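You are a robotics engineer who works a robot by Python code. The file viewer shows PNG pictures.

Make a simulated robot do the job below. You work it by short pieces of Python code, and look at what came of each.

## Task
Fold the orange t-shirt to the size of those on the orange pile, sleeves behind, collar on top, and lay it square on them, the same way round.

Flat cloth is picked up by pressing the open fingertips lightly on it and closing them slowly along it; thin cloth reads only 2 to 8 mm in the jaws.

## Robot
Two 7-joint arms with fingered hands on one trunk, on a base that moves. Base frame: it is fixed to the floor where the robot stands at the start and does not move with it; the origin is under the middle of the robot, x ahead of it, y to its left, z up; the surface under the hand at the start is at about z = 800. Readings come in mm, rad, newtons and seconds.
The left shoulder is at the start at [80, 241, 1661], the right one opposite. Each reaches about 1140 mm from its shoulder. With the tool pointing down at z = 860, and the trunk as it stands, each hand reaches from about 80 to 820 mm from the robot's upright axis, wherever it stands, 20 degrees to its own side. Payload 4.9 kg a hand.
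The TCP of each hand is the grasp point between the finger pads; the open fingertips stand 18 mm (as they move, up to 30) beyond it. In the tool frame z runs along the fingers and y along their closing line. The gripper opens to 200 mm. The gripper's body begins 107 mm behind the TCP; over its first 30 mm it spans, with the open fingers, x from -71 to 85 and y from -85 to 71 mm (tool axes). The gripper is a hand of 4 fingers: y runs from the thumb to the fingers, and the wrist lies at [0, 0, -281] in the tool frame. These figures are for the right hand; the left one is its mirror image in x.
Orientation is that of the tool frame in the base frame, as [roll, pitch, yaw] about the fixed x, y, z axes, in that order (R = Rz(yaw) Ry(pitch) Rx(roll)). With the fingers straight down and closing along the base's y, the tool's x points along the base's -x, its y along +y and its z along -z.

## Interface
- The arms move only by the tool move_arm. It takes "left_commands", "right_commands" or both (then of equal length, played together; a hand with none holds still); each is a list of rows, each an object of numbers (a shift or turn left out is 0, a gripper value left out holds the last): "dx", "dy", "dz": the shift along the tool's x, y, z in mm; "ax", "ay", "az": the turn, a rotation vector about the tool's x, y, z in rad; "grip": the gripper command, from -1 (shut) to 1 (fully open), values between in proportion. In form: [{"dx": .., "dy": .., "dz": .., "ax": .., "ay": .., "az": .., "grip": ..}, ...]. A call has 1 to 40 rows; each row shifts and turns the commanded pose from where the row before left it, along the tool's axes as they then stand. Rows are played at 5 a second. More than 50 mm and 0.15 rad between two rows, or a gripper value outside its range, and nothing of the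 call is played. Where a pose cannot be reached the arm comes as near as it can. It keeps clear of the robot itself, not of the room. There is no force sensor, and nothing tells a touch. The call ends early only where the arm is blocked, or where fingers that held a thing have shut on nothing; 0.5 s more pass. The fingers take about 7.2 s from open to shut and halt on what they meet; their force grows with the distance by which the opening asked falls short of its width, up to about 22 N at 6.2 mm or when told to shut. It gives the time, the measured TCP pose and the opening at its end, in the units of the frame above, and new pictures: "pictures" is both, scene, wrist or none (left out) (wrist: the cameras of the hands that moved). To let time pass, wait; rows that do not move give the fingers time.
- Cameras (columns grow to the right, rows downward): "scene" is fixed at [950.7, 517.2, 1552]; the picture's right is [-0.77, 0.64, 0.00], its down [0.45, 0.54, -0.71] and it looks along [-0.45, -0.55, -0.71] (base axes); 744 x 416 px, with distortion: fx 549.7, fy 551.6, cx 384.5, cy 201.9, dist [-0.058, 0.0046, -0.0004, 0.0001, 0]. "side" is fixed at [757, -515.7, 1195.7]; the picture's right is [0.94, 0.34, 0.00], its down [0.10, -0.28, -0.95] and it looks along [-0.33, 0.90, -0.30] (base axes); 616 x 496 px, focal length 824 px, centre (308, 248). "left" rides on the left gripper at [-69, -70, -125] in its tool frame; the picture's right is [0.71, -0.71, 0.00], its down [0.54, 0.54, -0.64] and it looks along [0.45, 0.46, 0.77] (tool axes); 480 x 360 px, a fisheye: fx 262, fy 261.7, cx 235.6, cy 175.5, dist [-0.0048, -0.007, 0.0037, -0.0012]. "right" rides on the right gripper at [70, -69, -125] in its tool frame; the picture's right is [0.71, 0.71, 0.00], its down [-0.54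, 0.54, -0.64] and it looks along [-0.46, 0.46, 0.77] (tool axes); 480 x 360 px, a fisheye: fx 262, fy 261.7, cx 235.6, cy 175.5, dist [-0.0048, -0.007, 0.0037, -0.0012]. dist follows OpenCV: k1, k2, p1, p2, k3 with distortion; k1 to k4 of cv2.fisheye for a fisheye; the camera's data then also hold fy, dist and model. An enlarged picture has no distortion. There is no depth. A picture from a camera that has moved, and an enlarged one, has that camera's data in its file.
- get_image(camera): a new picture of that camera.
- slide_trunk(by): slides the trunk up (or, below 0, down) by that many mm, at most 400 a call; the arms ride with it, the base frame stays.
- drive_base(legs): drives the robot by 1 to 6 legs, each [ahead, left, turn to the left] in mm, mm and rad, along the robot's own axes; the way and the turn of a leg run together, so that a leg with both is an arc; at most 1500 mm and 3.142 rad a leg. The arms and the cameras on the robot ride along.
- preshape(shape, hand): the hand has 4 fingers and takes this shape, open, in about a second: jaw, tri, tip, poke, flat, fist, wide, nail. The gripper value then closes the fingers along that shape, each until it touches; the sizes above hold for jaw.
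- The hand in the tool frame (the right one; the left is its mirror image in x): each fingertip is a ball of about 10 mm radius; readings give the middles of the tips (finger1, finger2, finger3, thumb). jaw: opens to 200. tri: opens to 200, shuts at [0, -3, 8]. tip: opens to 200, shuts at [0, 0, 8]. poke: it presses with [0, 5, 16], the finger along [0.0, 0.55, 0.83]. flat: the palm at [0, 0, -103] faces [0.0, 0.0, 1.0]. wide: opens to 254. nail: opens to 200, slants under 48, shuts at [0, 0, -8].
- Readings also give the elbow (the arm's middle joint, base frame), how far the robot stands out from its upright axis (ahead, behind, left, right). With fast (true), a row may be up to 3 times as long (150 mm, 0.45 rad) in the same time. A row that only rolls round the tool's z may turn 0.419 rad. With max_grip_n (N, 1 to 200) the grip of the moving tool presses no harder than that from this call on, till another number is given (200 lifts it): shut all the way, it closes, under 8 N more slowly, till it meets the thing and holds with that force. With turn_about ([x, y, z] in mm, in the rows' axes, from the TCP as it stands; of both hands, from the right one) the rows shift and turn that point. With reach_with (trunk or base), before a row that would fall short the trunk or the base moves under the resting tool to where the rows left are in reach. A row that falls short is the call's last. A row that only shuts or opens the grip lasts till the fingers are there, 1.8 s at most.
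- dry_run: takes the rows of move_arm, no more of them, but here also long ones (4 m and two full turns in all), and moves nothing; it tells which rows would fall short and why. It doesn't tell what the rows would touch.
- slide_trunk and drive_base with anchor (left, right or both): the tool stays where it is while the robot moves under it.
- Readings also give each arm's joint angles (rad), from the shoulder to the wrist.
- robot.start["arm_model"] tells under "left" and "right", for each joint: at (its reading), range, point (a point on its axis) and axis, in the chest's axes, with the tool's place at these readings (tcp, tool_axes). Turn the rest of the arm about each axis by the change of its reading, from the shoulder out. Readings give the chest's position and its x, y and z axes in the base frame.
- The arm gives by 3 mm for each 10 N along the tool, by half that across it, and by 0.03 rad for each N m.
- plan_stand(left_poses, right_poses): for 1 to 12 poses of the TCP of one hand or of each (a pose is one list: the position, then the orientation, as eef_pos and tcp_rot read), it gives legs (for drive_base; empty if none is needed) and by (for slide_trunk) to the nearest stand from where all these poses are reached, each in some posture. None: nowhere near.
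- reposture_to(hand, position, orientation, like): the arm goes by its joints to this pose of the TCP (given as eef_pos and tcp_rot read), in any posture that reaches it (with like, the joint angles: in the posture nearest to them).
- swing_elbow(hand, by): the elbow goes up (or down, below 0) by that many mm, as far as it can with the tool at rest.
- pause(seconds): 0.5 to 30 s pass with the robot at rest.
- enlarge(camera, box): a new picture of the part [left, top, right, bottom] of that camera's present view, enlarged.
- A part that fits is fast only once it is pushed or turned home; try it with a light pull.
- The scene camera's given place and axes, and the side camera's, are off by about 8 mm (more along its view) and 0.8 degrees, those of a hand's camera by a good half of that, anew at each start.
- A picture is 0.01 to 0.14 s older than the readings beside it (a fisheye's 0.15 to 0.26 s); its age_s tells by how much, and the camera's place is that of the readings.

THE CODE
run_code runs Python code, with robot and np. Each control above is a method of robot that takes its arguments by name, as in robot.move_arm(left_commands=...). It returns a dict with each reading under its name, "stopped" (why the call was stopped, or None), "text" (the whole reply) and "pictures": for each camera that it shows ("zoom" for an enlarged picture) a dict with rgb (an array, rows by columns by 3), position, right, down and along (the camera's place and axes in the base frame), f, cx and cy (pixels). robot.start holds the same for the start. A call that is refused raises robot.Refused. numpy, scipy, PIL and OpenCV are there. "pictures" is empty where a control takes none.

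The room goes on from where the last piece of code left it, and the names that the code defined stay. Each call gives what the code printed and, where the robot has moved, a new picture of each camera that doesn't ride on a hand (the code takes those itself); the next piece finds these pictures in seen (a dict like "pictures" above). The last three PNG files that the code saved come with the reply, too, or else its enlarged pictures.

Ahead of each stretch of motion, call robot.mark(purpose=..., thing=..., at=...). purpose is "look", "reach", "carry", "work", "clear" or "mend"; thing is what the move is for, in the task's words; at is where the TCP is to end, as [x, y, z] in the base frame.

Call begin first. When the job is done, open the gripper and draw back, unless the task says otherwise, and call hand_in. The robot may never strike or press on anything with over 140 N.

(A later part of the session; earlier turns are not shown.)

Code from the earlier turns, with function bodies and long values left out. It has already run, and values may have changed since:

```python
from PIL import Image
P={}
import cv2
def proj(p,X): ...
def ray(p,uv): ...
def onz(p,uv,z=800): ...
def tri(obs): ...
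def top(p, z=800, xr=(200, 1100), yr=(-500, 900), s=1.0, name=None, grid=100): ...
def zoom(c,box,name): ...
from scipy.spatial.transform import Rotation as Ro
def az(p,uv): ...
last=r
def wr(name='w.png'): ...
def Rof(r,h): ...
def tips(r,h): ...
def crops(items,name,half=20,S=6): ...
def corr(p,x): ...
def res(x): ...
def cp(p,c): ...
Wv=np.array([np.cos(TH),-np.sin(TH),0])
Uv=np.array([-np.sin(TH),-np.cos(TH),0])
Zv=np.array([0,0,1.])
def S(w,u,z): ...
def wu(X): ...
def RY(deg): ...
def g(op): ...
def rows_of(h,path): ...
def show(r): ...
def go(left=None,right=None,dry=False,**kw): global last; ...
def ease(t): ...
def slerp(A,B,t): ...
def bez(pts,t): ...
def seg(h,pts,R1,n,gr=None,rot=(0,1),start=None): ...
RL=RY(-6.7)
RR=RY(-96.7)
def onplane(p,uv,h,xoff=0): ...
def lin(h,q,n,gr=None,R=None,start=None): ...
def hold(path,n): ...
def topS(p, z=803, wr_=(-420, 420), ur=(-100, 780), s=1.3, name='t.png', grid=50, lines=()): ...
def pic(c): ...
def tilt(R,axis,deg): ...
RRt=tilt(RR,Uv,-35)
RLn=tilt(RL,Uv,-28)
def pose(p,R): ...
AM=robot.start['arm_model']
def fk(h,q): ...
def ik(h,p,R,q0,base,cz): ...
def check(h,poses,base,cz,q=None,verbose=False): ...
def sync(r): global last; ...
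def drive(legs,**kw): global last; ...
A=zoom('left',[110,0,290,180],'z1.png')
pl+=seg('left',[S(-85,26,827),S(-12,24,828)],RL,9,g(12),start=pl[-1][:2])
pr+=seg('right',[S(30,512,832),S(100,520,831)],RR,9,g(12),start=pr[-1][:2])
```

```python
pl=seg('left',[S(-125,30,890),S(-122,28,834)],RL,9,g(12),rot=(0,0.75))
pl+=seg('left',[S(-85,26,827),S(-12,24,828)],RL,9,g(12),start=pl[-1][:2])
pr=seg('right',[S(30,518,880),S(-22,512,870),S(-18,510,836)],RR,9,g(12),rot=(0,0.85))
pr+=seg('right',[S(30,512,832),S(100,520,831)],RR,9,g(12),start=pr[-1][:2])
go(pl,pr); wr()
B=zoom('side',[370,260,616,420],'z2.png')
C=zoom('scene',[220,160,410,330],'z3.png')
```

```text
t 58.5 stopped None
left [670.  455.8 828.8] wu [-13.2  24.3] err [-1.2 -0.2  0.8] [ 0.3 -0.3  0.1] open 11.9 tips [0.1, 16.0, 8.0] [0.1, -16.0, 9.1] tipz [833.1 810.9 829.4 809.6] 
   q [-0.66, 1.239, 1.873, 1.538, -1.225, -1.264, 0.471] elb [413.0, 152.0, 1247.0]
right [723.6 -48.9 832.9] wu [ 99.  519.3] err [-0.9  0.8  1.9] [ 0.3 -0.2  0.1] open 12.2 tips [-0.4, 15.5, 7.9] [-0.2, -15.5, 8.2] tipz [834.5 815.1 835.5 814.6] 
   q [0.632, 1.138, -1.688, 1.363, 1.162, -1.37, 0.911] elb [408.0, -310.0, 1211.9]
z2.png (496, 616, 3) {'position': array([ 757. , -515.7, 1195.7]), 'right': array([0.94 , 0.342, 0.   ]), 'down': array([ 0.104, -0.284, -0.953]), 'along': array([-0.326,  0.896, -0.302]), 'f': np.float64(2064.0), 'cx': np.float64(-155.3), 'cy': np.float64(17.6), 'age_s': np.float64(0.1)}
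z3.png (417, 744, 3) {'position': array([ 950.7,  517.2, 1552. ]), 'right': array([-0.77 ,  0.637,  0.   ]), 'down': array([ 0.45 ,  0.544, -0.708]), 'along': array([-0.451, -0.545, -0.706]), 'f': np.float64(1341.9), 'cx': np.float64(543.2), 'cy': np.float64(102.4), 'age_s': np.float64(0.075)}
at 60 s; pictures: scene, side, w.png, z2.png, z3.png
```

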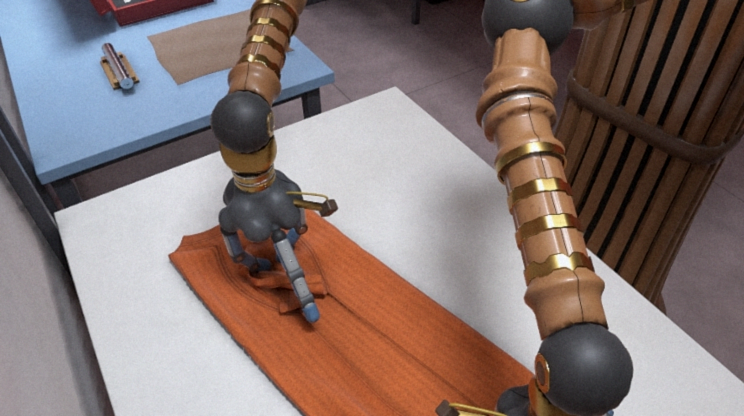

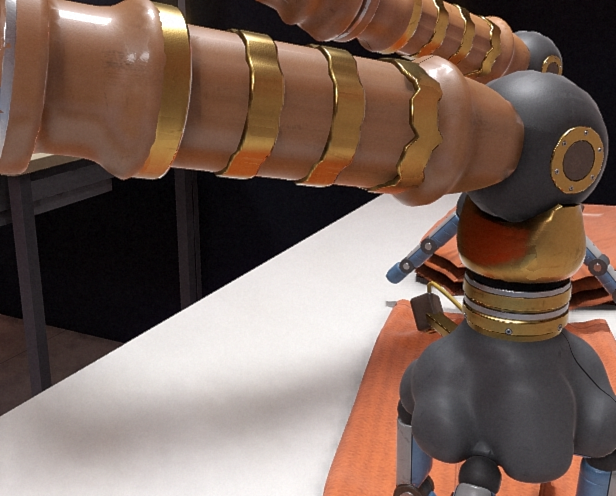

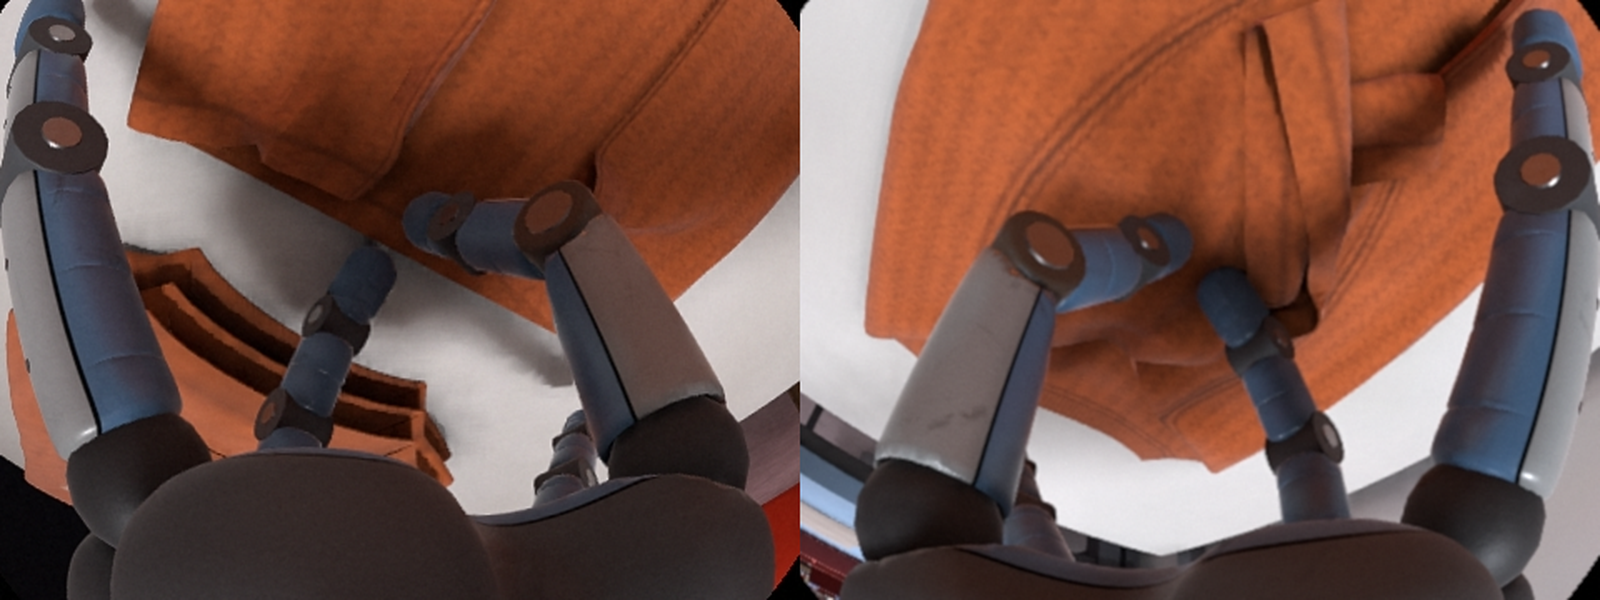

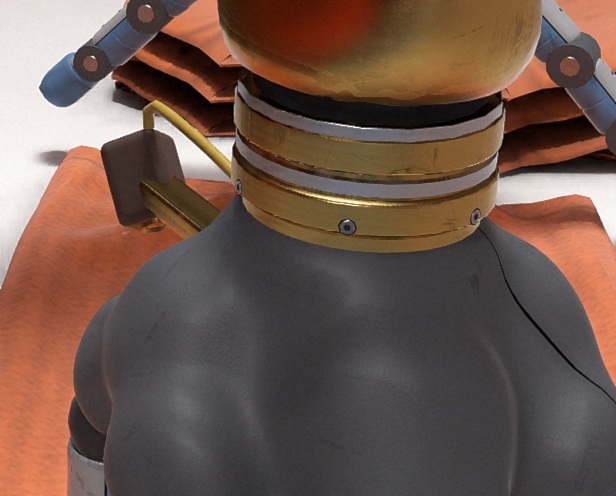

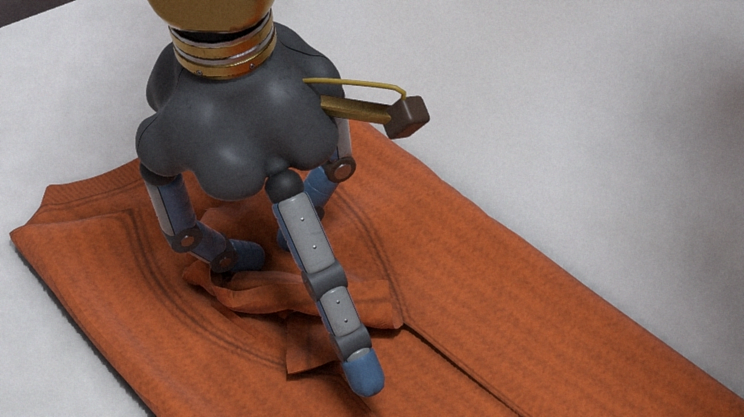

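```python
topS(pic('scene'),z=808,lines=(137,-136))
topS(cp(P['left'],'left'),z=806,wr_=(-200,200),ur=(-100,300),s=2.5,name='t1.png',lines=(-136,137))
topS(cp(P['right'],'right'),z=808,wr_=(-120,300),ur=(300,760),s=2.2,name='t2.png');
```

```text
at 61 s; pictures: t.png, t1.png, t2.png
```

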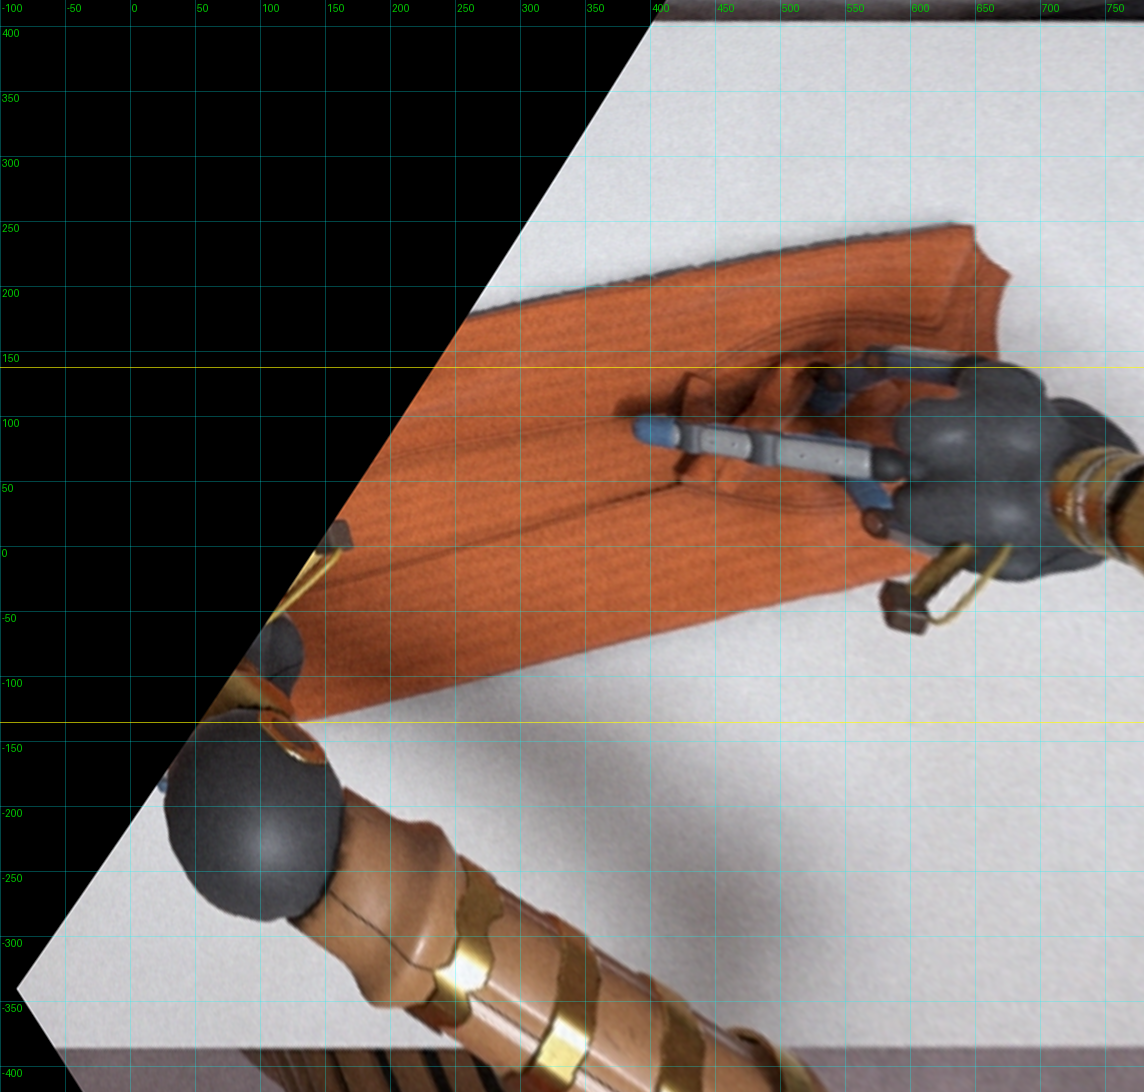

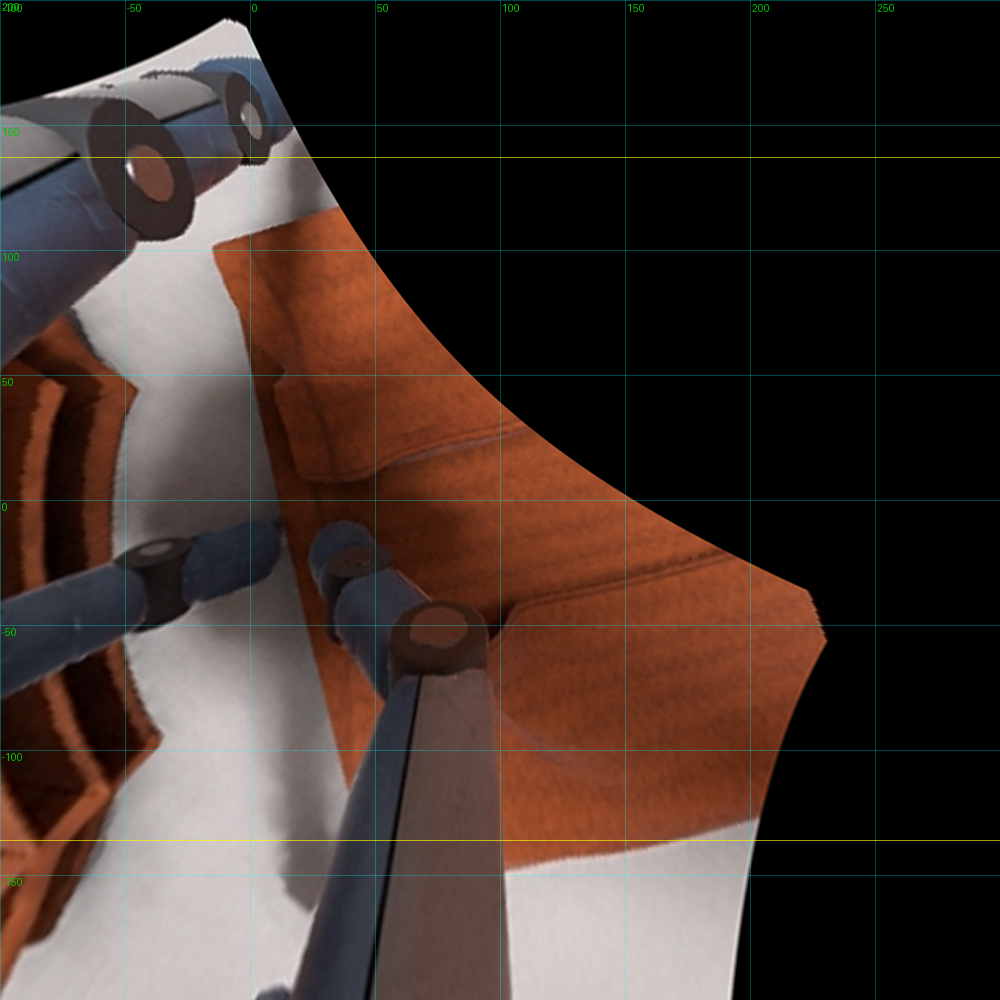

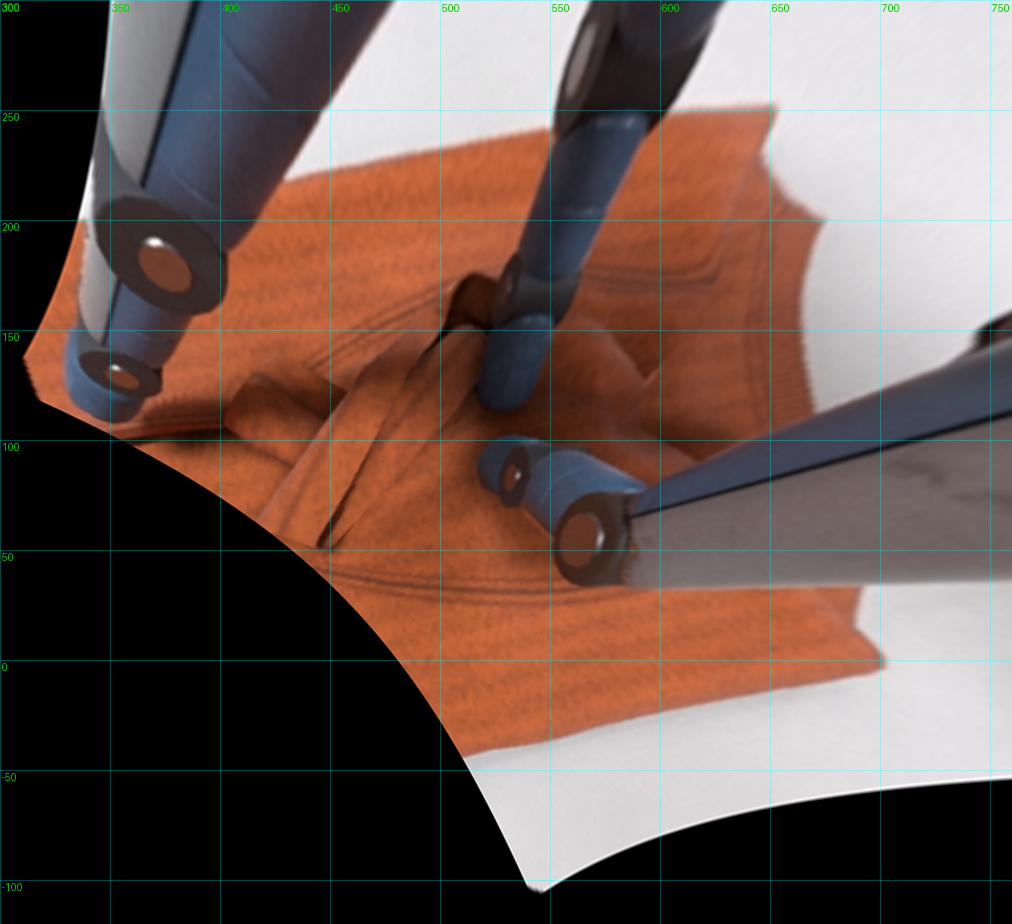

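```python
def segd(a,b,c,d):
    t=np.linspace(0,1,15)[:,None]; P_=a+(b-a)*t; v=d-c; s=np.clip((P_-c)@v/(v@v),0,1)[:,None]
    return np.linalg.norm(P_-(c+s*v),axis=1).min()
def caps(pts,po):
    z=po[1][:,2]; return [(pts[1],pts[3],60),(pts[3],pts[5],56),(pts[5],po[0]-160*z,45),(po[0]-150*z,po[0]-120*z,72)]
def clear(Lo,Ro_,Lp,Rp,base):
    out=[]
    for (ql,a),(qr,b),pa,pb in zip(Lo,Ro_,Lp,Rp):
        d=min(segd(x[0],x[1],y[0],y[1])-x[2]-y[2] for x in caps(a,pa) for y in caps(b,pb))
        out.append(int(d))
    return out
A2=np.radians(13.0)
W2=np.cos(A2)*Wv-np.sin(A2)*Uv; U2=np.cos(A2)*Uv+np.sin(A2)*Wv; H2=S(-30,18,0); YAW2=-6.7+13
def T(w,u,z): return H2+w*W2+u*U2+z*Zv
def HR(yaw,tl=0,lean=0,W=None,U=None):
    W=W2 if W is None else W; U=U2 if U is None else U
    # tl>0: wrist leans toward +u ; lean>0: wrist leans toward +w
    return tilt(tilt(RY(yaw),U,-lean),W,tl)
print(HR(YAW2,30)[:,2]@U2,HR(YAW2,0,10)[:,2]@W2)
def foldposes(sgn,yo):
    return [(T(sgn*100,u,z),HR(YAW2+yo,tl,sgn*5)) for u,z,tl in[(40,822,0),(150,950,5),(280,1060,15),(400,1060,20),(540,950,30),(650,850,35)]]
qLout=np.array([0.7,1.1,-1.6,1.5,1.1,-1.5,1.5])
for nm,sl,q0 in[('beta inward',-1,None),('beta outward',-1,qLout),('alpha outward',1,qLout)]:
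    Lp=foldposes(sl,13); Rp=foldposes(-sl,13)
    for b1,b2 in[((80,250,0),(100,-200,0)),((100,320,0),(100,-330,0)),((100,400,0),(90,-100,0))]:
      for cz in[1403,1500]:
        l1=check('left',Lp[:3],b1,cz,q0); r1=check('right',Rp[:3],b1,cz)
        l2=check('left',Lp[3:],b2,cz,l1[2][-1][0]); r2=check('right',Rp[3:],b2,cz,r1[2][-1][0])
        f=lambda r:f'{r[0]:.0f}/{r[1][0]:.2f}j{r[1][1]}'
        print(nm,b1,b2,cz,f(l1),f(r1),f(l2),f(r2),clear(l1[2]+l2[2],r1[2]+r2[2],Lp,Rp,b1))
```

```text
-0.5000000000000001 -0.1736481776669304
beta inward (80, 250, 0) (100, -200, 0) 1403 0/0.29j1 0/0.48j6 0/0.25j4 0/0.64j6 [-58, -68, -5, 14, -60, 0]
beta inward (80, 250, 0) (100, -200, 0) 1500 0/0.33j1 0/0.44j4 0/0.33j4 0/0.74j6 [27, 2, -53, -82, 1, 14]
beta inward (100, 320, 0) (100, -330, 0) 1403 0/0.25j1 0/0.48j6 0/0.24j4 0/0.31j4 [-24, -45, -1, -74, -70, 0]
beta inward (100, 320, 0) (100, -330, 0) 1500 0/0.33j3 0/0.60j6 0/0.31j4 9/0.18j4 [74, -56, -30, -98, -19, 33]
beta inward (100, 400, 0) (90, -100, 0) 1403 0/0.28j1 0/0.48j6 0/0.35j2 0/0.65j6 [-31, -16, -3, 14, -56, -5]
beta inward (100, 400, 0) (90, -100, 0) 1500 0/0.31j3 0/0.60j6 0/0.39j3 0/0.75j6 [45, -65, -41, 13, -31, 2]
beta outward (80, 250, 0) (100, -200, 0) 1403 126/0.00j6 0/0.48j6 89/0.00j6 0/0.64j6 [76, 76, 49, 76, 73, 20]
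beta outward (80, 250, 0) (100, -200, 0) 1500 88/0.00j6 0/0.44j4 52/0.00j6 0/0.74j6 [63, 76, 70, 76, 65, 18]
beta outward (100, 320, 0) (100, -330, 0) 1403 138/0.00j6 0/0.48j6 55/0.00j7 0/0.31j4 [76, 76, 28, 44, 76, 55]
beta outward (100, 320, 0) (100, -330, 0) 1500 0/0.20j2 0/0.60j6 19/0.00j1 9/0.18j4 [76, 76, 46, 41, 55, 33]
beta outward (100, 400, 0) (90, -100, 0) 1403 127/0.00j6 0/0.48j6 103/0.00j6 0/0.65j6 [76, 76, -37, 76, 39, -16]
beta outward (100, 400, 0) (90, -100, 0) 1500 0/0.18j2 0/0.60j6 0/0.14j1 0/0.75j6 [76, 76, 24, 76, 35, 2]
alpha outward (80, 250, 0) (100, -200, 0) 1403 0/0.00j7 0/0.26j4 0/0.03j7 0/0.46j3 [57, 76, 76, 76, 76, 76]
alpha outward (80, 250, 0) (100, -200, 0) 1500 0/0.01j7 0/0.33j4 17/0.12j7 0/0.35j3 [50, 76, 76, 76, 76, 60]
alpha outward (100, 320, 0) (100, -330, 0) 1403 7/0.00j6 0/0.19j4 0/0.12j7 0/0.51j3 [72, 76, 76, 59, 76, 76]
alpha outward (100, 320, 0) (100, -330, 0) 1500 0/0.00j7 0/0.26j4 0/0.21j7 0/0.35j3 [68, 76, 76, 57, 76, 69]
alpha outward (100, 400, 0) (90, -100, 0) 1403 1/0.00j7 0/0.20j4 27/0.07j7 0/0.43j3 [76, 76, 76, 76, 76, 63]
alpha outward (100, 400, 0) (90, -100, 0) 1500 0/0.12j6 0/0.27j4 56/0.09j7 0/0.35j3 [69, 76, 76, 76, 76, 69]
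at 61 s; pictures: none, as the robot has not moved
```

```python
AX={h:np.array([np.array(a)/np.linalg.norm(a) for a in AM[h]['axis']]) for h in AM}; PTS={h:np.array(AM[h]['point']) for h in AM}; RG=np.array(AM['left']['range'])
KK={h:[np.array([[0,-a[2],a[1]],[a[2],0,-a[0]],[-a[1],a[0],0]]) for a in AX[h]] for h in AM}; K2={h:[k@k for k in KK[h]] for h in AM}
def fk2(h,q):
    R=np.eye(3); t=np.zeros(3); pts=np.zeros((7,3)); ax=np.zeros((7,3)); at=AM[h]['at']
    for i in range(7):
        p=PTS[h][i]; pts[i]=R@p+t; ax[i]=R@AX[h][i]; d=q[i]-at[i]
        Ri=np.eye(3)+np.sin(d)*KK[h][i]+(1-np.cos(d))*K2[h][i]; t=R@(p-Ri@p)+t; R=R@Ri
    return R@np.array(AM[h]['tcp'])+t,R@np.array(AM[h]['tool_axes']).T,pts,ax
def ik3(h,pc,Rc,q,fix=2):
    q=np.array(q,float); idx=[i for i in range(7) if i!=fix]
    for it in range(40):
        p,R,pts,ax=fk2(h,q); e=np.r_[pc-p,300*cv2.Rodrigues(Rc@R.T)[0].ravel()]
        if np.linalg.norm(e)<.5: return q,pts
        J=np.vstack([np.cross(ax,p-pts).T,300*ax.T])[:,idx]; dq=np.linalg.solve(J.T@J+50*np.eye(6),J.T@e)
        q[idx]+=dq*min(1,.5/np.abs(dq).max()); q[3]=np.clip(q[3],.1,2.8)
    return None,None
def fam(h,po,base,cz,q3s):
    B=Ro.from_euler('z',base[2]).as_matrix(); c=np.array([base[0],base[1],cz-2])+B@[11,0,0]
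    pc=B.T@(po[0]-c); Rc=B.T@po[1]; out=[]; q=None
    for q3 in q3s:
        q0=np.array([.6*-np.sign(q3),1.,q3,1.5,1.*-np.sign(q3),-1.5,0]) if q is None else np.r_[q[:2],q3,q[3:]]
        q,pts=ik3(h,pc,Rc,q0)
        if q is None: continue
        qq=q.copy(); qq[6]=(qq[6]+np.pi)%(2*np.pi)-np.pi
        m=np.minimum(qq-RG[:,0],RG[:,1]-qq); m[3]=min(RG[3,1]-qq[3],qq[3]-.45)
        if m.min()>0.05: out.append((qq,pts@B.T+c,m.min()))
    return out
OUT=np.arange(-2.4,-0.3,0.3); INW=-OUT
def best(pl_,pr_,base,cz,lf=OUT):
    a=fam('left',pl_,base,cz,lf); b=fam('right',pr_,base,cz,OUT)
    if not a or not b: return f'{"L" if not a else ""}{"R" if not b else ""}--'
    a2=max(a,key=lambda x:min(x[2],.45)-.02*abs(abs(x[0][2])-1.5)); b2=max(b,key=lambda x:min(x[2],.45)-.02*abs(abs(x[0][2])-1.5))
    d=min(segd(x[0],x[1],y[0],y[1])-x[2]-y[2] for x in caps(a2[1],pl_) for y in caps(b2[1],pr_))
    return f'{d:.0f}[{a2[2]:.2f},{b2[2]:.2f}|{a2[0][6]:.1f},{b2[0][6]:.1f}]'
import time; t0=time.time()
for nm,sl,lf in[('beta in',-1,INW),('beta out',-1,OUT),('alpha out',1,OUT)]:
    Lp=foldposes(sl,13); Rp=foldposes(-sl,13)
    for b1,b2 in[((80,300,0),(100,-100,0)),((100,420,0),(100,-280,0))]:
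      for cz in[1420,1540]:
        print(nm,b1[:2],b2[:2],cz,*[best(Lp[i],Rp[i],b1 if i<3 else b2,cz,lf) for i in(0,2,3,5)])
print(time.time()-t0)
```

```text
beta in (80, 300) (100, -100) 1420 72[0.34,0.57|1.1,-0.9] 21[0.27,0.49|2.0,-1.0] -72[0.33,0.67|1.2,-0.8] -6[0.43,0.72|2.3,-1.5]
beta in (80, 300) (100, -100) 1540 67[0.40,0.15|2.5,-1.1] -65[0.32,0.51|1.9,-1.1] -64[0.44,0.74|1.2,-0.9] 10[0.45,0.36|2.4,-1.8]
beta in (100, 420) (100, -280) 1420 56[0.19,0.46|1.4,-0.9] -15[0.29,0.57|2.3,-1.2] 76[0.22,0.32|0.8,-0.9] -7[0.41,0.60|1.9,-1.3]
beta in (100, 420) (100, -280) 1540 65[0.37,0.61|2.6,-1.0] -68[0.30,0.74|2.3,-1.2] 61[0.34,0.10|0.9,-1.1] 36[0.44,0.16|2.0,-1.7]
beta out (80, 300) (100, -100) 1420 77[0.22,0.57|1.7,-0.9] 49[0.39,0.49|-2.6,-1.0] 77[0.23,0.67|-2.8,-0.8] -6[0.21,0.72|-2.8,-1.5]
beta out (80, 300) (100, -100) 1540 67[0.42,0.15|2.0,-1.1] 33[0.40,0.51|-2.6,-1.1] 77[0.30,0.74|-2.7,-0.9] 9[0.09,0.36|-2.9,-1.8]
beta out (100, 420) (100, -280) 1420 74[0.40,0.46|-2.6,-0.9] 34[0.38,0.57|-2.6,-1.2] L-- 38[0.24,0.60|-2.8,-1.3]
beta out (100, 420) (100, -280) 1540 65[0.41,0.61|2.3,-1.0] 29[0.35,0.74|-2.6,-1.2] 61[0.17,0.10|-2.8,-1.1] 32[0.17,0.16|-2.8,-1.7]
alpha out (80, 300) (100, -100) 1420 73[0.30,0.49|2.7,-0.3] 77[0.08,0.24|2.9,-0.7] 77[0.14,0.49|2.9,-0.3] L--
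alpha out (80, 300) (100, -100) 1540 37[0.49,0.47|2.5,-0.7] 77[0.10,0.35|2.9,-0.8] 77[0.08,0.46|2.8,-0.5] L--
alpha out (100, 420) (100, -280) 1420 77[0.25,0.47|2.7,-0.2] 77[0.10,0.20|2.9,-0.8] 75[0.25,0.68|2.8,-0.2] 77[0.15,0.54|2.8,-1.2]
alpha out (100, 420) (100, -280) 1540 52[0.45,0.47|2.5,-0.4] 77[0.06,0.31|2.9,-1.1] 70[0.29,0.72|2.7,-0.3] L--
0.8305418491363525
at 61 s; pictures: none, as the robot has not moved
```

```python
def camat(h,p,R):
    q=dict(P[h]); R0=Rof(last,h); p0=np.array(last[h+'_eef_pos']); M=R@R0.T
    q['position']=p+M@(q['position']-p0)
    for k in['right','down','along']: q[k]=M@q[k]
    return cp(q,h)
c=camat('right',np.array([282.5,-2.8,845.6]),RR)
for z in[30,150,300]:
    print(z,[(onz(c,((u-800)*.6,v*.6),z)[:2]-[-24,135]).round() for u,v in[(945,0),(1000,35),(1090,55),(1170,42),(1215,15)]])
print('leg foot',onz(c,((1098-800)*.6,125*.6),0))
po=(S(60,60,900),RL)
for cz in[1403,1500,1580]:
    print(cz,[(round(x[0][2],1),round(x[2],2)) for x in fam('left',po,(-24,135,0),cz,np.arange(2.1,-2.2,-.3))])
```

```text
30 [array([-211., -354.]), array([ -43., -363.]), array([ 158., -297.]), array([ 279., -177.]), array([315., -74.])]
150 [array([-153., -317.]), array([  -6., -325.]), array([ 169., -267.]), array([ 275., -163.]), array([306., -72.])]
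300 [array([ -80., -270.]), array([  40., -277.]), array([ 183., -230.]), array([ 269., -144.]), array([295., -71.])]
leg foot [ 2.39273691e+02 -2.99322554e+02 -1.13686838e-13]
1403 [(np.float64(2.1), np.float64(0.47)), (np.float64(1.8), np.float64(0.69)), (np.float64(1.5), np.float64(0.45)), (np.float64(1.2), np.float64(0.27)), (np.float64(0.9), np.float64(0.14)), (np.float64(0.6), np.float64(0.07)), (np.float64(-0.6), np.float64(0.07)), (np.float64(-0.9), np.float64(0.14)), (np.float64(-1.2), np.float64(0.27)), (np.float64(-1.5), np.float64(0.45)), (np.float64(-1.8), np.float64(0.69)), (np.float64(-2.1), np.float64(0.47))]
1500 [(np.float64(2.1), np.float64(0.47)), (np.float64(1.8), np.float64(0.76)), (np.float64(1.5), np.float64(0.56)), (np.float64(1.2), np.float64(0.41)), (np.float64(0.9), np.float64(0.32)), (np.float64(0.6), np.float64(0.27)), (np.float64(0.3), np.float64(0.24)), (np.float64(-0.0), np.float64(0.23)), (np.float64(-0.3), np.float64(0.24)), (np.float64(-0.6), np.float64(0.27)), (np.float64(-0.9), np.float64(0.32)), (np.float64(-1.2), np.float64(0.41)), (np.float64(-1.5), np.float64(0.56)), (np.float64(-1.8), np.float64(0.76)), (np.float64(-2.1), np.float64(0.47))]
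1580 [(np.float64(2.1), np.float64(0.47)), (np.float64(1.8), np.float64(0.59)), (np.float64(1.5), np.float64(0.59)), (np.float64(1.2), np.float64(0.58)), (np.float64(0.9), np.float64(0.5)), (np.float64(0.6), np.float64(0.45)), (np.float64(0.3), np.float64(0.43)), (np.float64(-0.0), np.float64(0.42)), (np.float64(-0.3), np.float64(0.43)), (np.float64(-0.6), np.float64(0.45)), (np.float64(-0.9), np.float64(0.5)), (np.float64(-1.2), np.float64(0.58)), (np.float64(-1.5), np.float64(0.59)), (np.float64(-1.8), np.float64(0.59)), (np.float64(-2.1), np.float64(0.47))]
at 61 s; pictures: none, as the robot has not moved
```

```python
robot.mark(purpose='mend',thing='slide the folded t-shirt strip back straight',at=S(-32,522,831).tolist())
pl=seg('left',[S(-8,30,885)],RL,4); pl=hold(pl,8)
pr=seg('right',[S(35,528,831),S(-32,524,831)],RR,12)
go(pl,pr)
robot.mark(purpose='clear',thing='folded t-shirt strip',at=S(-32,510,900).tolist())
go(None,seg('right',[S(-32,524,870),S(-32,505,905)],RR,4,g(30)))
wr(); topS(pic('scene'),z=808,lines=(137,-136))
topS(cp(P['left'],'left'),z=806,wr_=(-200,200),ur=(-100,300),s=2.5,name='t1.png',lines=(-136,137));
```

```text
t 63.4 stopped None
left [673.3 448.6 885.7] wu [-9.  31.1] err [-1.2 -0.9  0.7] [ 0.3 -0.3  0.1] open 11.9 tips [0.1, 16.0, 8.0] [0.1, -16.0, 9.1] tipz [890.  867.8 886.3 866.5] 
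   q [-0.686, 1.312, 1.831, 1.609, -1.286, -1.319, 0.459] elb [415.0, 136.0, 1279.0]
right [591.6 -37.3 832.5] wu [-33.5 523.2] err [-1.4  1.   1.5] [ 0.2 -0.4  0.1] open 11.5 tips [0.2, 15.5, 8.4] [-0.2, -15.5, 8.2] tipz [836.  814.2 835.1 814.2] 
   q [0.841, 1.1, -1.836, 1.787, 1.042, -1.431, 1.162] elb [350.0, -372.0, 1191.0]
t 64.7 stopped None
left [673.4 448.5 885.8] wu [-8.9 31.2] err [-1.1 -1.   0.8] [ 0.3 -0.3  0.1] open 11.9 tips [0.1, 16.0, 8.0] [0.1, -16.0, 9.1] tipz [890.1 867.9 886.4 866.6] 
   q [-0.686, 1.314, 1.831, 1.611, -1.288, -1.319, 0.459] elb [415.0, 136.0, 1279.0]
right [593.4 -19.1 906. ] wu [-33.8 504.9] err [-1.8  0.3  1. ] [ 0.2 -0.4  0.1] open 29.0 tips [0.0, 25.2, 7.8] [0.4, -25.1, 7.7] tipz [909.5 888.3 908.6 888.2] 
   q [0.81, 1.164, -1.74, 1.876, 1.126, -1.534, 1.225] elb [369.0, -372.0, 1220.0]
at 65 s; pictures: scene, side, w.png, t.png, t1.png
```

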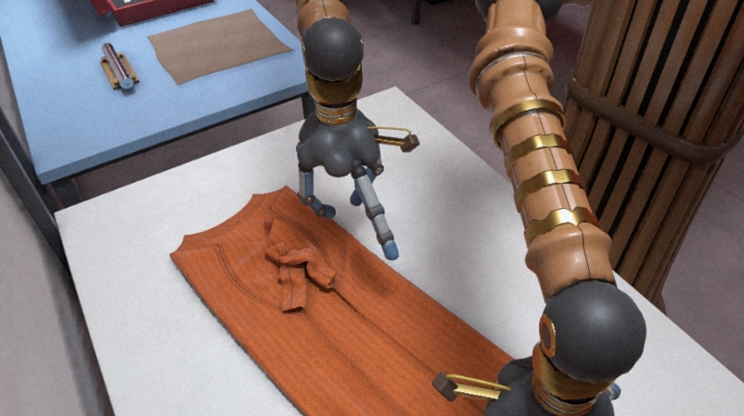

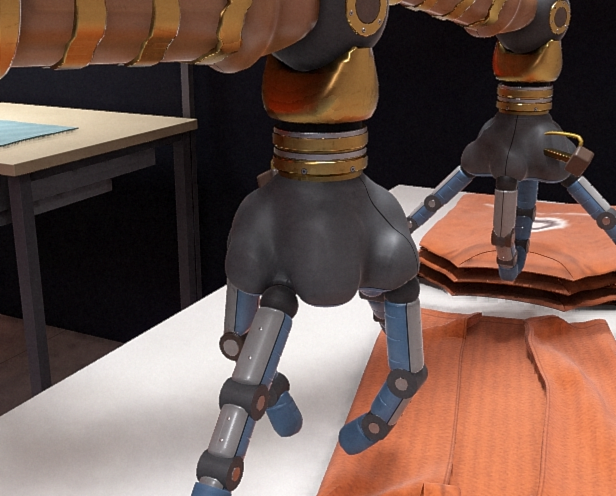

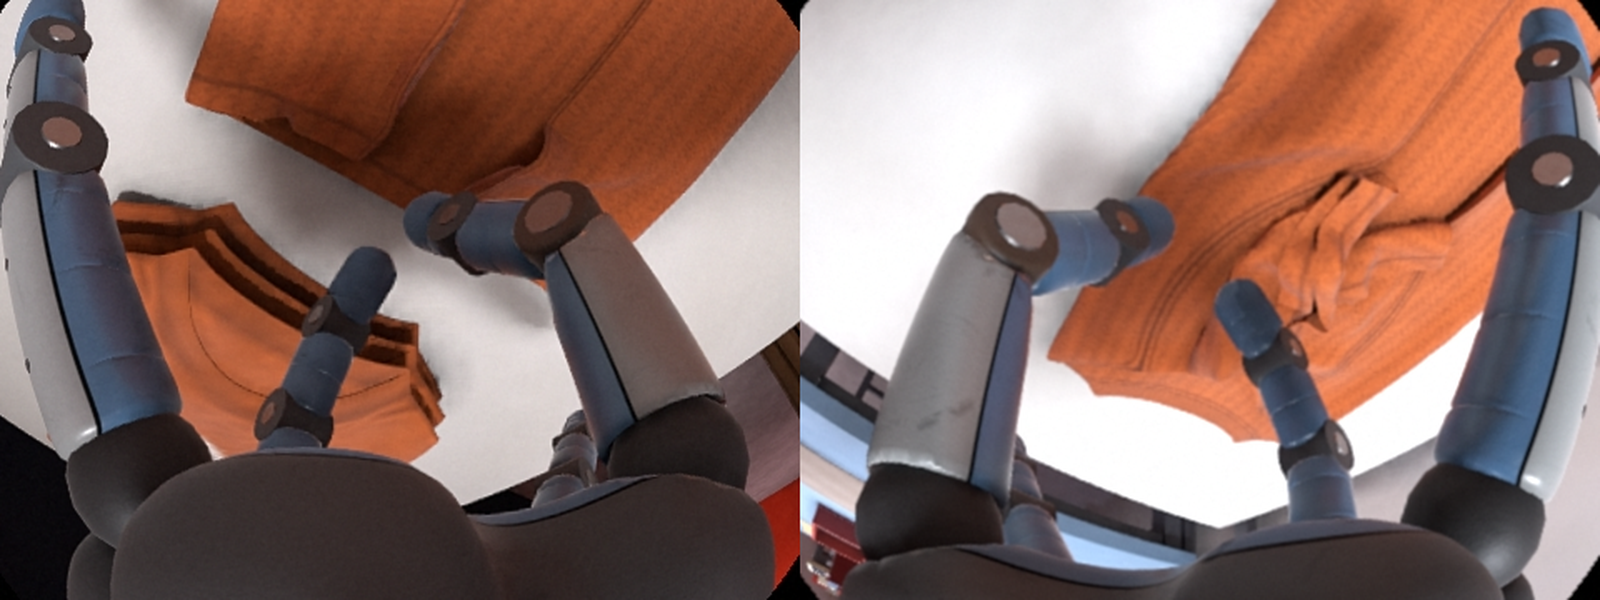

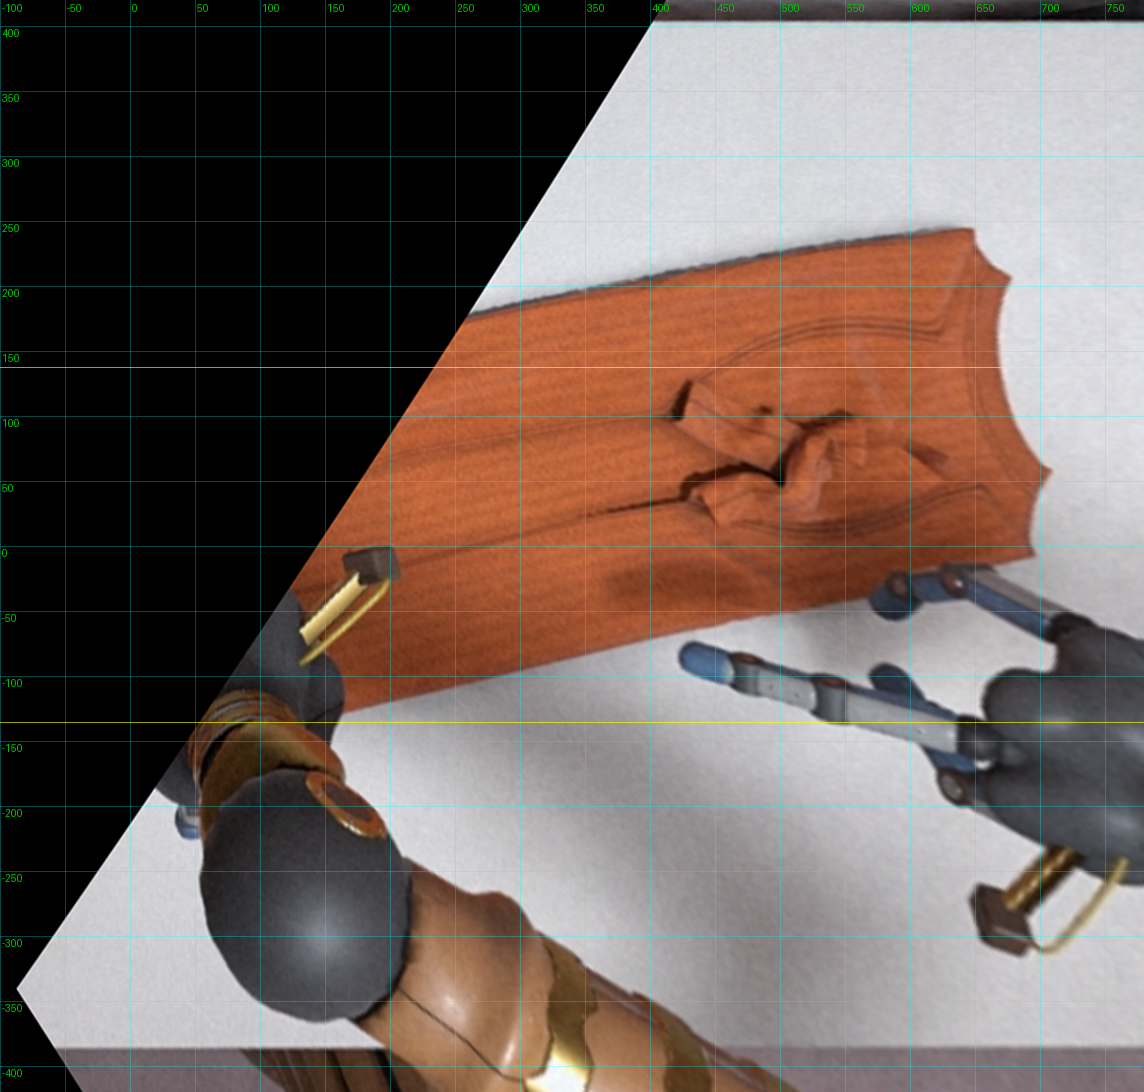

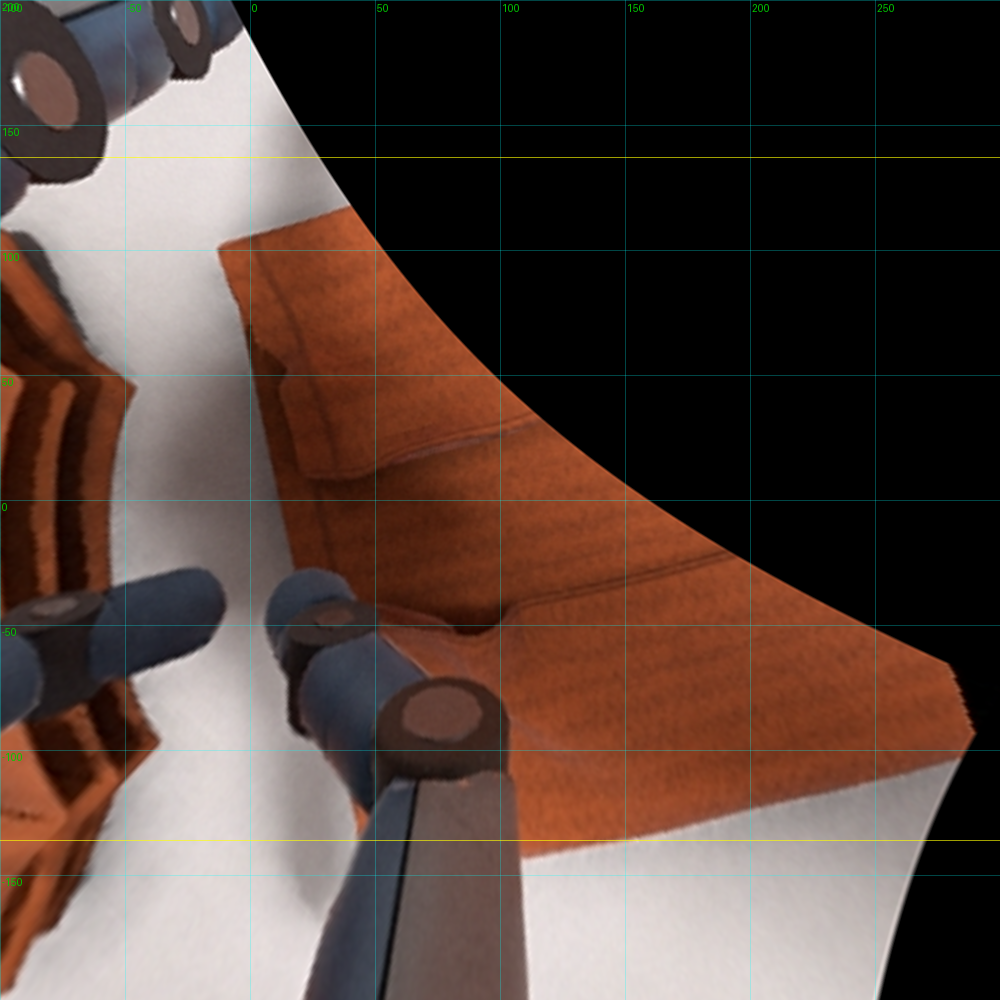

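```python
C=zoom('scene',[235,205,365,320],'z3.png')
B=zoom('right',[230,80,420,240],'z2.png')
A=zoom('side',[330,290,616,496],'z1.png')
```

```text
z3.png (417, 744, 3) {'position': array([ 950.7,  517.2, 1552. ]), 'right': array([-0.77 ,  0.637,  0.   ]), 'down': array([ 0.45 ,  0.544, -0.708]), 'along': array([-0.451, -0.545, -0.706]), 'f': np.float64(1984.5), 'cx': np.float64(679.0), 'cy': np.float64(-11.4), 'age_s': np.float64(0.04)}
z2.png (480, 480, 3) {'position': array([ 531. ,   56.6, 1031.8]), 'right': array([0.784, 0.621, 0.009]), 'down': array([ 0.472, -0.604,  0.642]), 'along': array([ 0.404, -0.499, -0.766]), 'f': np.float64(515.6), 'cx': np.float64(11.4), 'cy': np.float64(282.0), 'age_s': np.float64(0.196)}
z1.png (496, 616, 3) {'position': array([ 757. , -515.7, 1195.7]), 'right': array([0.94 , 0.342, 0.   ]), 'down': array([ 0.104, -0.284, -0.953]), 'along': array([-0.326,  0.896, -0.302]), 'f': np.float64(1775.4), 'cx': np.float64(-47.4), 'cy': np.float64(-38.2), 'age_s': np.float64(0.071)}
at 65 s; pictures: z3.png, z2.png, z1.png
```

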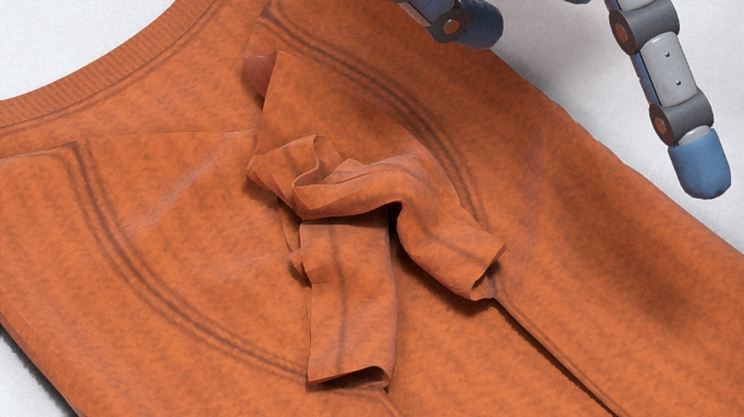

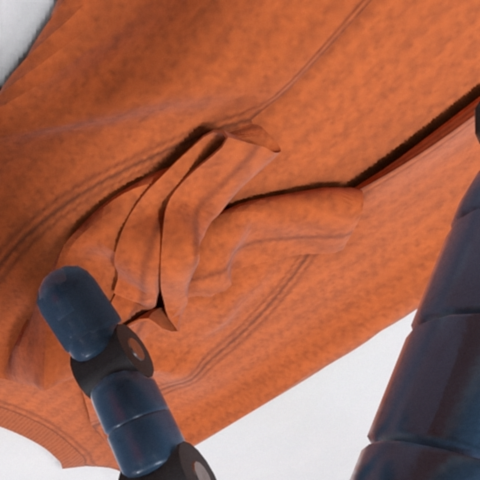

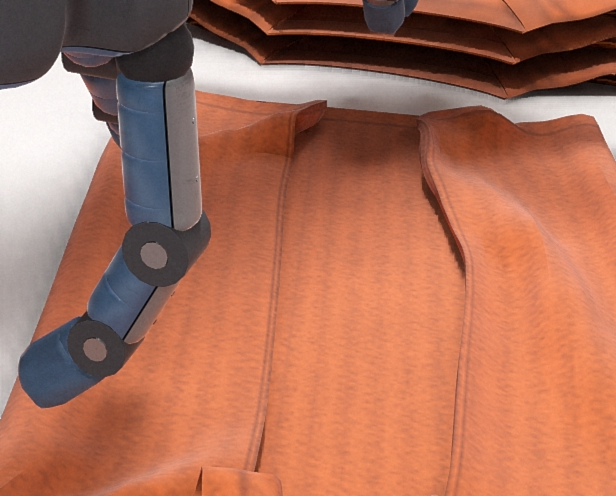

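```python
Cc=cp(C,'scene'); Bc=cp(B,'right')
for nm,a,b in[('cuff low in',(473,297),(279,150)),('cuff low out',(506,246),(203,126)),('far cuff corner',(307,382),(345,250)),('far cuff loop',(390,380),(362,190)),('armpit near',(497,300),(252,120)),('tip',(247,172),(176,330)),('x',(293,186),(160,305))]:
    X,e=tri([(Cc,a),(Bc,b)]); print(nm,wu(X),X[2].round(),e)
ims=[]
for z in[812,822,832]:
    ims.append(np.vstack([np.array(topS(c,z=z,wr_=(0,160),ur=(420,640),s=2.4,name=None,grid=20)) for c in(Cc,Bc)]))
Image.fromarray(np.hstack(ims)).save('t.png')
```

```text
cuff low in [ 47.9 424. ] 823.0 [1.3, 1.3]
cuff low out [ 18.9 442.8] 818.0 [0.2, 0.2]
far cuff corner [129.  426.4] 817.0 [0.4, 0.4]
far cuff loop [ 98.4 406.5] 819.0 [0.3, 0.3]
armpit near [ 35.7 425.1] 810.0 [1.1, 1.1]
tip [104.1 522. ] 837.0 [9.0, 9.0]
x [ 87.9 516.7] 827.0 [4.5, 4.5]
at 65 s; pictures: t.png
```

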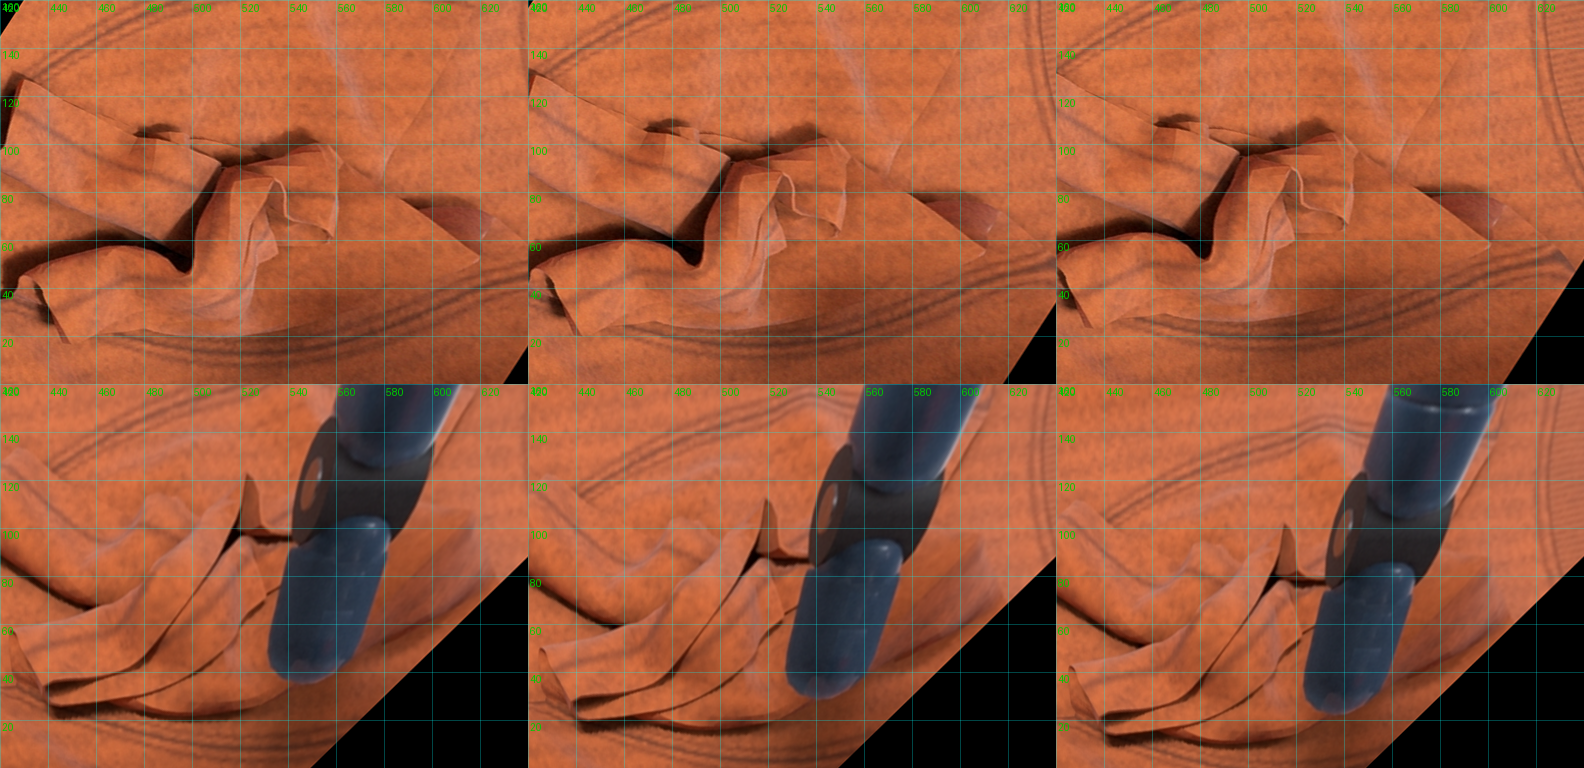

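```python
robot.mark(purpose='mend',thing='near sleeve of the t-shirt',at=S(135,530,845).tolist())
RR2=RY(-96.7+8)
go(None,seg('right',[S(80,538,905),S(80,538,835)],RR2,8,g(44)))
go(None,hold(lin('right',S(84,538,835),8,-1),1))
go(None,seg('right',[S(95,536,858),S(125,530,858)],RR2,5))
wr(); topS(pic('scene'),z=808,wr_=(-150,300),ur=(300,760),s=2.2); C=zoom('scene',[200,190,380,330],'z3.png')
```

```text
t 67.0 stopped None
left [673.3 448.7 885.7] wu [-9. 31.] err [-1.2 -0.8  0.7] [ 0.3 -0.3  0.1] open 11.9 tips [0.1, 16.0, 8.0] [0.1, -16.0, 9.1] tipz [890.  867.8 886.3 866.5] 
   q [-0.686, 1.314, 1.831, 1.613, -1.286, -1.319, 0.457] elb [415.0, 136.0, 1279.0]
right [701.6 -64.4 836.4] wu [ 78.9 537.3] err [-1.   0.9  1.4] [ 0.4 -0.2  0.4] open 42.7 tips [0.5, 31.1, 8.3] [0.3, -31.7, 7.7] tipz [840.2 818.2 838.7 818.6] 
   q [0.702, 1.152, -1.728, 1.456, 1.162, -1.37, 0.799] elb [394.0, -336.0, 1215.0]
t 70.9 stopped None
left [673.3 448.6 885.7] wu [-9.  31.1] err [-1.2 -0.9  0.7] [ 0.3 -0.3  0.1] open 11.9 tips [0.1, 16.0, 8.0] [0.1, -16.0, 9.1] tipz [890.  867.8 886.3 866.5] 
   q [-0.686, 1.314, 1.831, 1.613, -1.286, -1.319, 0.457] elb [415.0, 136.0, 1279.0]
right [705.1 -64.7 836.6] wu [ 82.4 537.2] err [-1.5  1.   1.6] [ 0.4 -0.2  0.4] open 0.0 tips [0.1, 13.2, 10.1] [-0.4, -8.6, 9.8] tipz [821.4 816.5 819.8 816.8] 
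   q [0.696, 1.154, -1.724, 1.443, 1.166, -1.368, 0.791] elb [396.0, -334.0, 1216.0]
t 72.4 stopped None
left [673.2 448.5 885.9] wu [-9.1 31.2] err [-1.3 -1.   0.9] [ 0.3 -0.4  0.1] open 11.9 tips [0.1, 16.0, 8.0] [0.1, -16.0, 9.1] tipz [890.5 868.  886.2 866.7] 
   q [-0.688, 1.314, 1.831, 1.614, -1.286, -1.319, 0.457] elb [415.0, 135.0, 1279.0]
right [747.  -61.4 859.1] wu [123.7 529. ] err [-1.2  1.2  1.1] [ 0.4 -0.1  0.4] open 0.0 tips [0.1, 13.2, 10.1] [-0.4, -8.6, 9.8] tipz [843.9 839.  842.3 839.3] 
   q [0.618, 1.18, -1.656, 1.318, 1.208, -1.389, 0.721] elb [418.0, -310.0, 1229.0]
z3.png (417, 744, 3) {'position': array([ 950.7,  517.2, 1552. ]), 'right': array([-0.77 ,  0.637,  0.   ]), 'down': array([ 0.45 ,  0.544, -0.708]), 'along': array([-0.451, -0.545, -0.706]), 'f': np.float64(1626.9), 'cx': np.float64(654.3), 'cy': np.float64(35.2), 'age_s': np.float64(0.084)}
at 74 s; pictures: scene, side, w.png, t.png, z3.png
```

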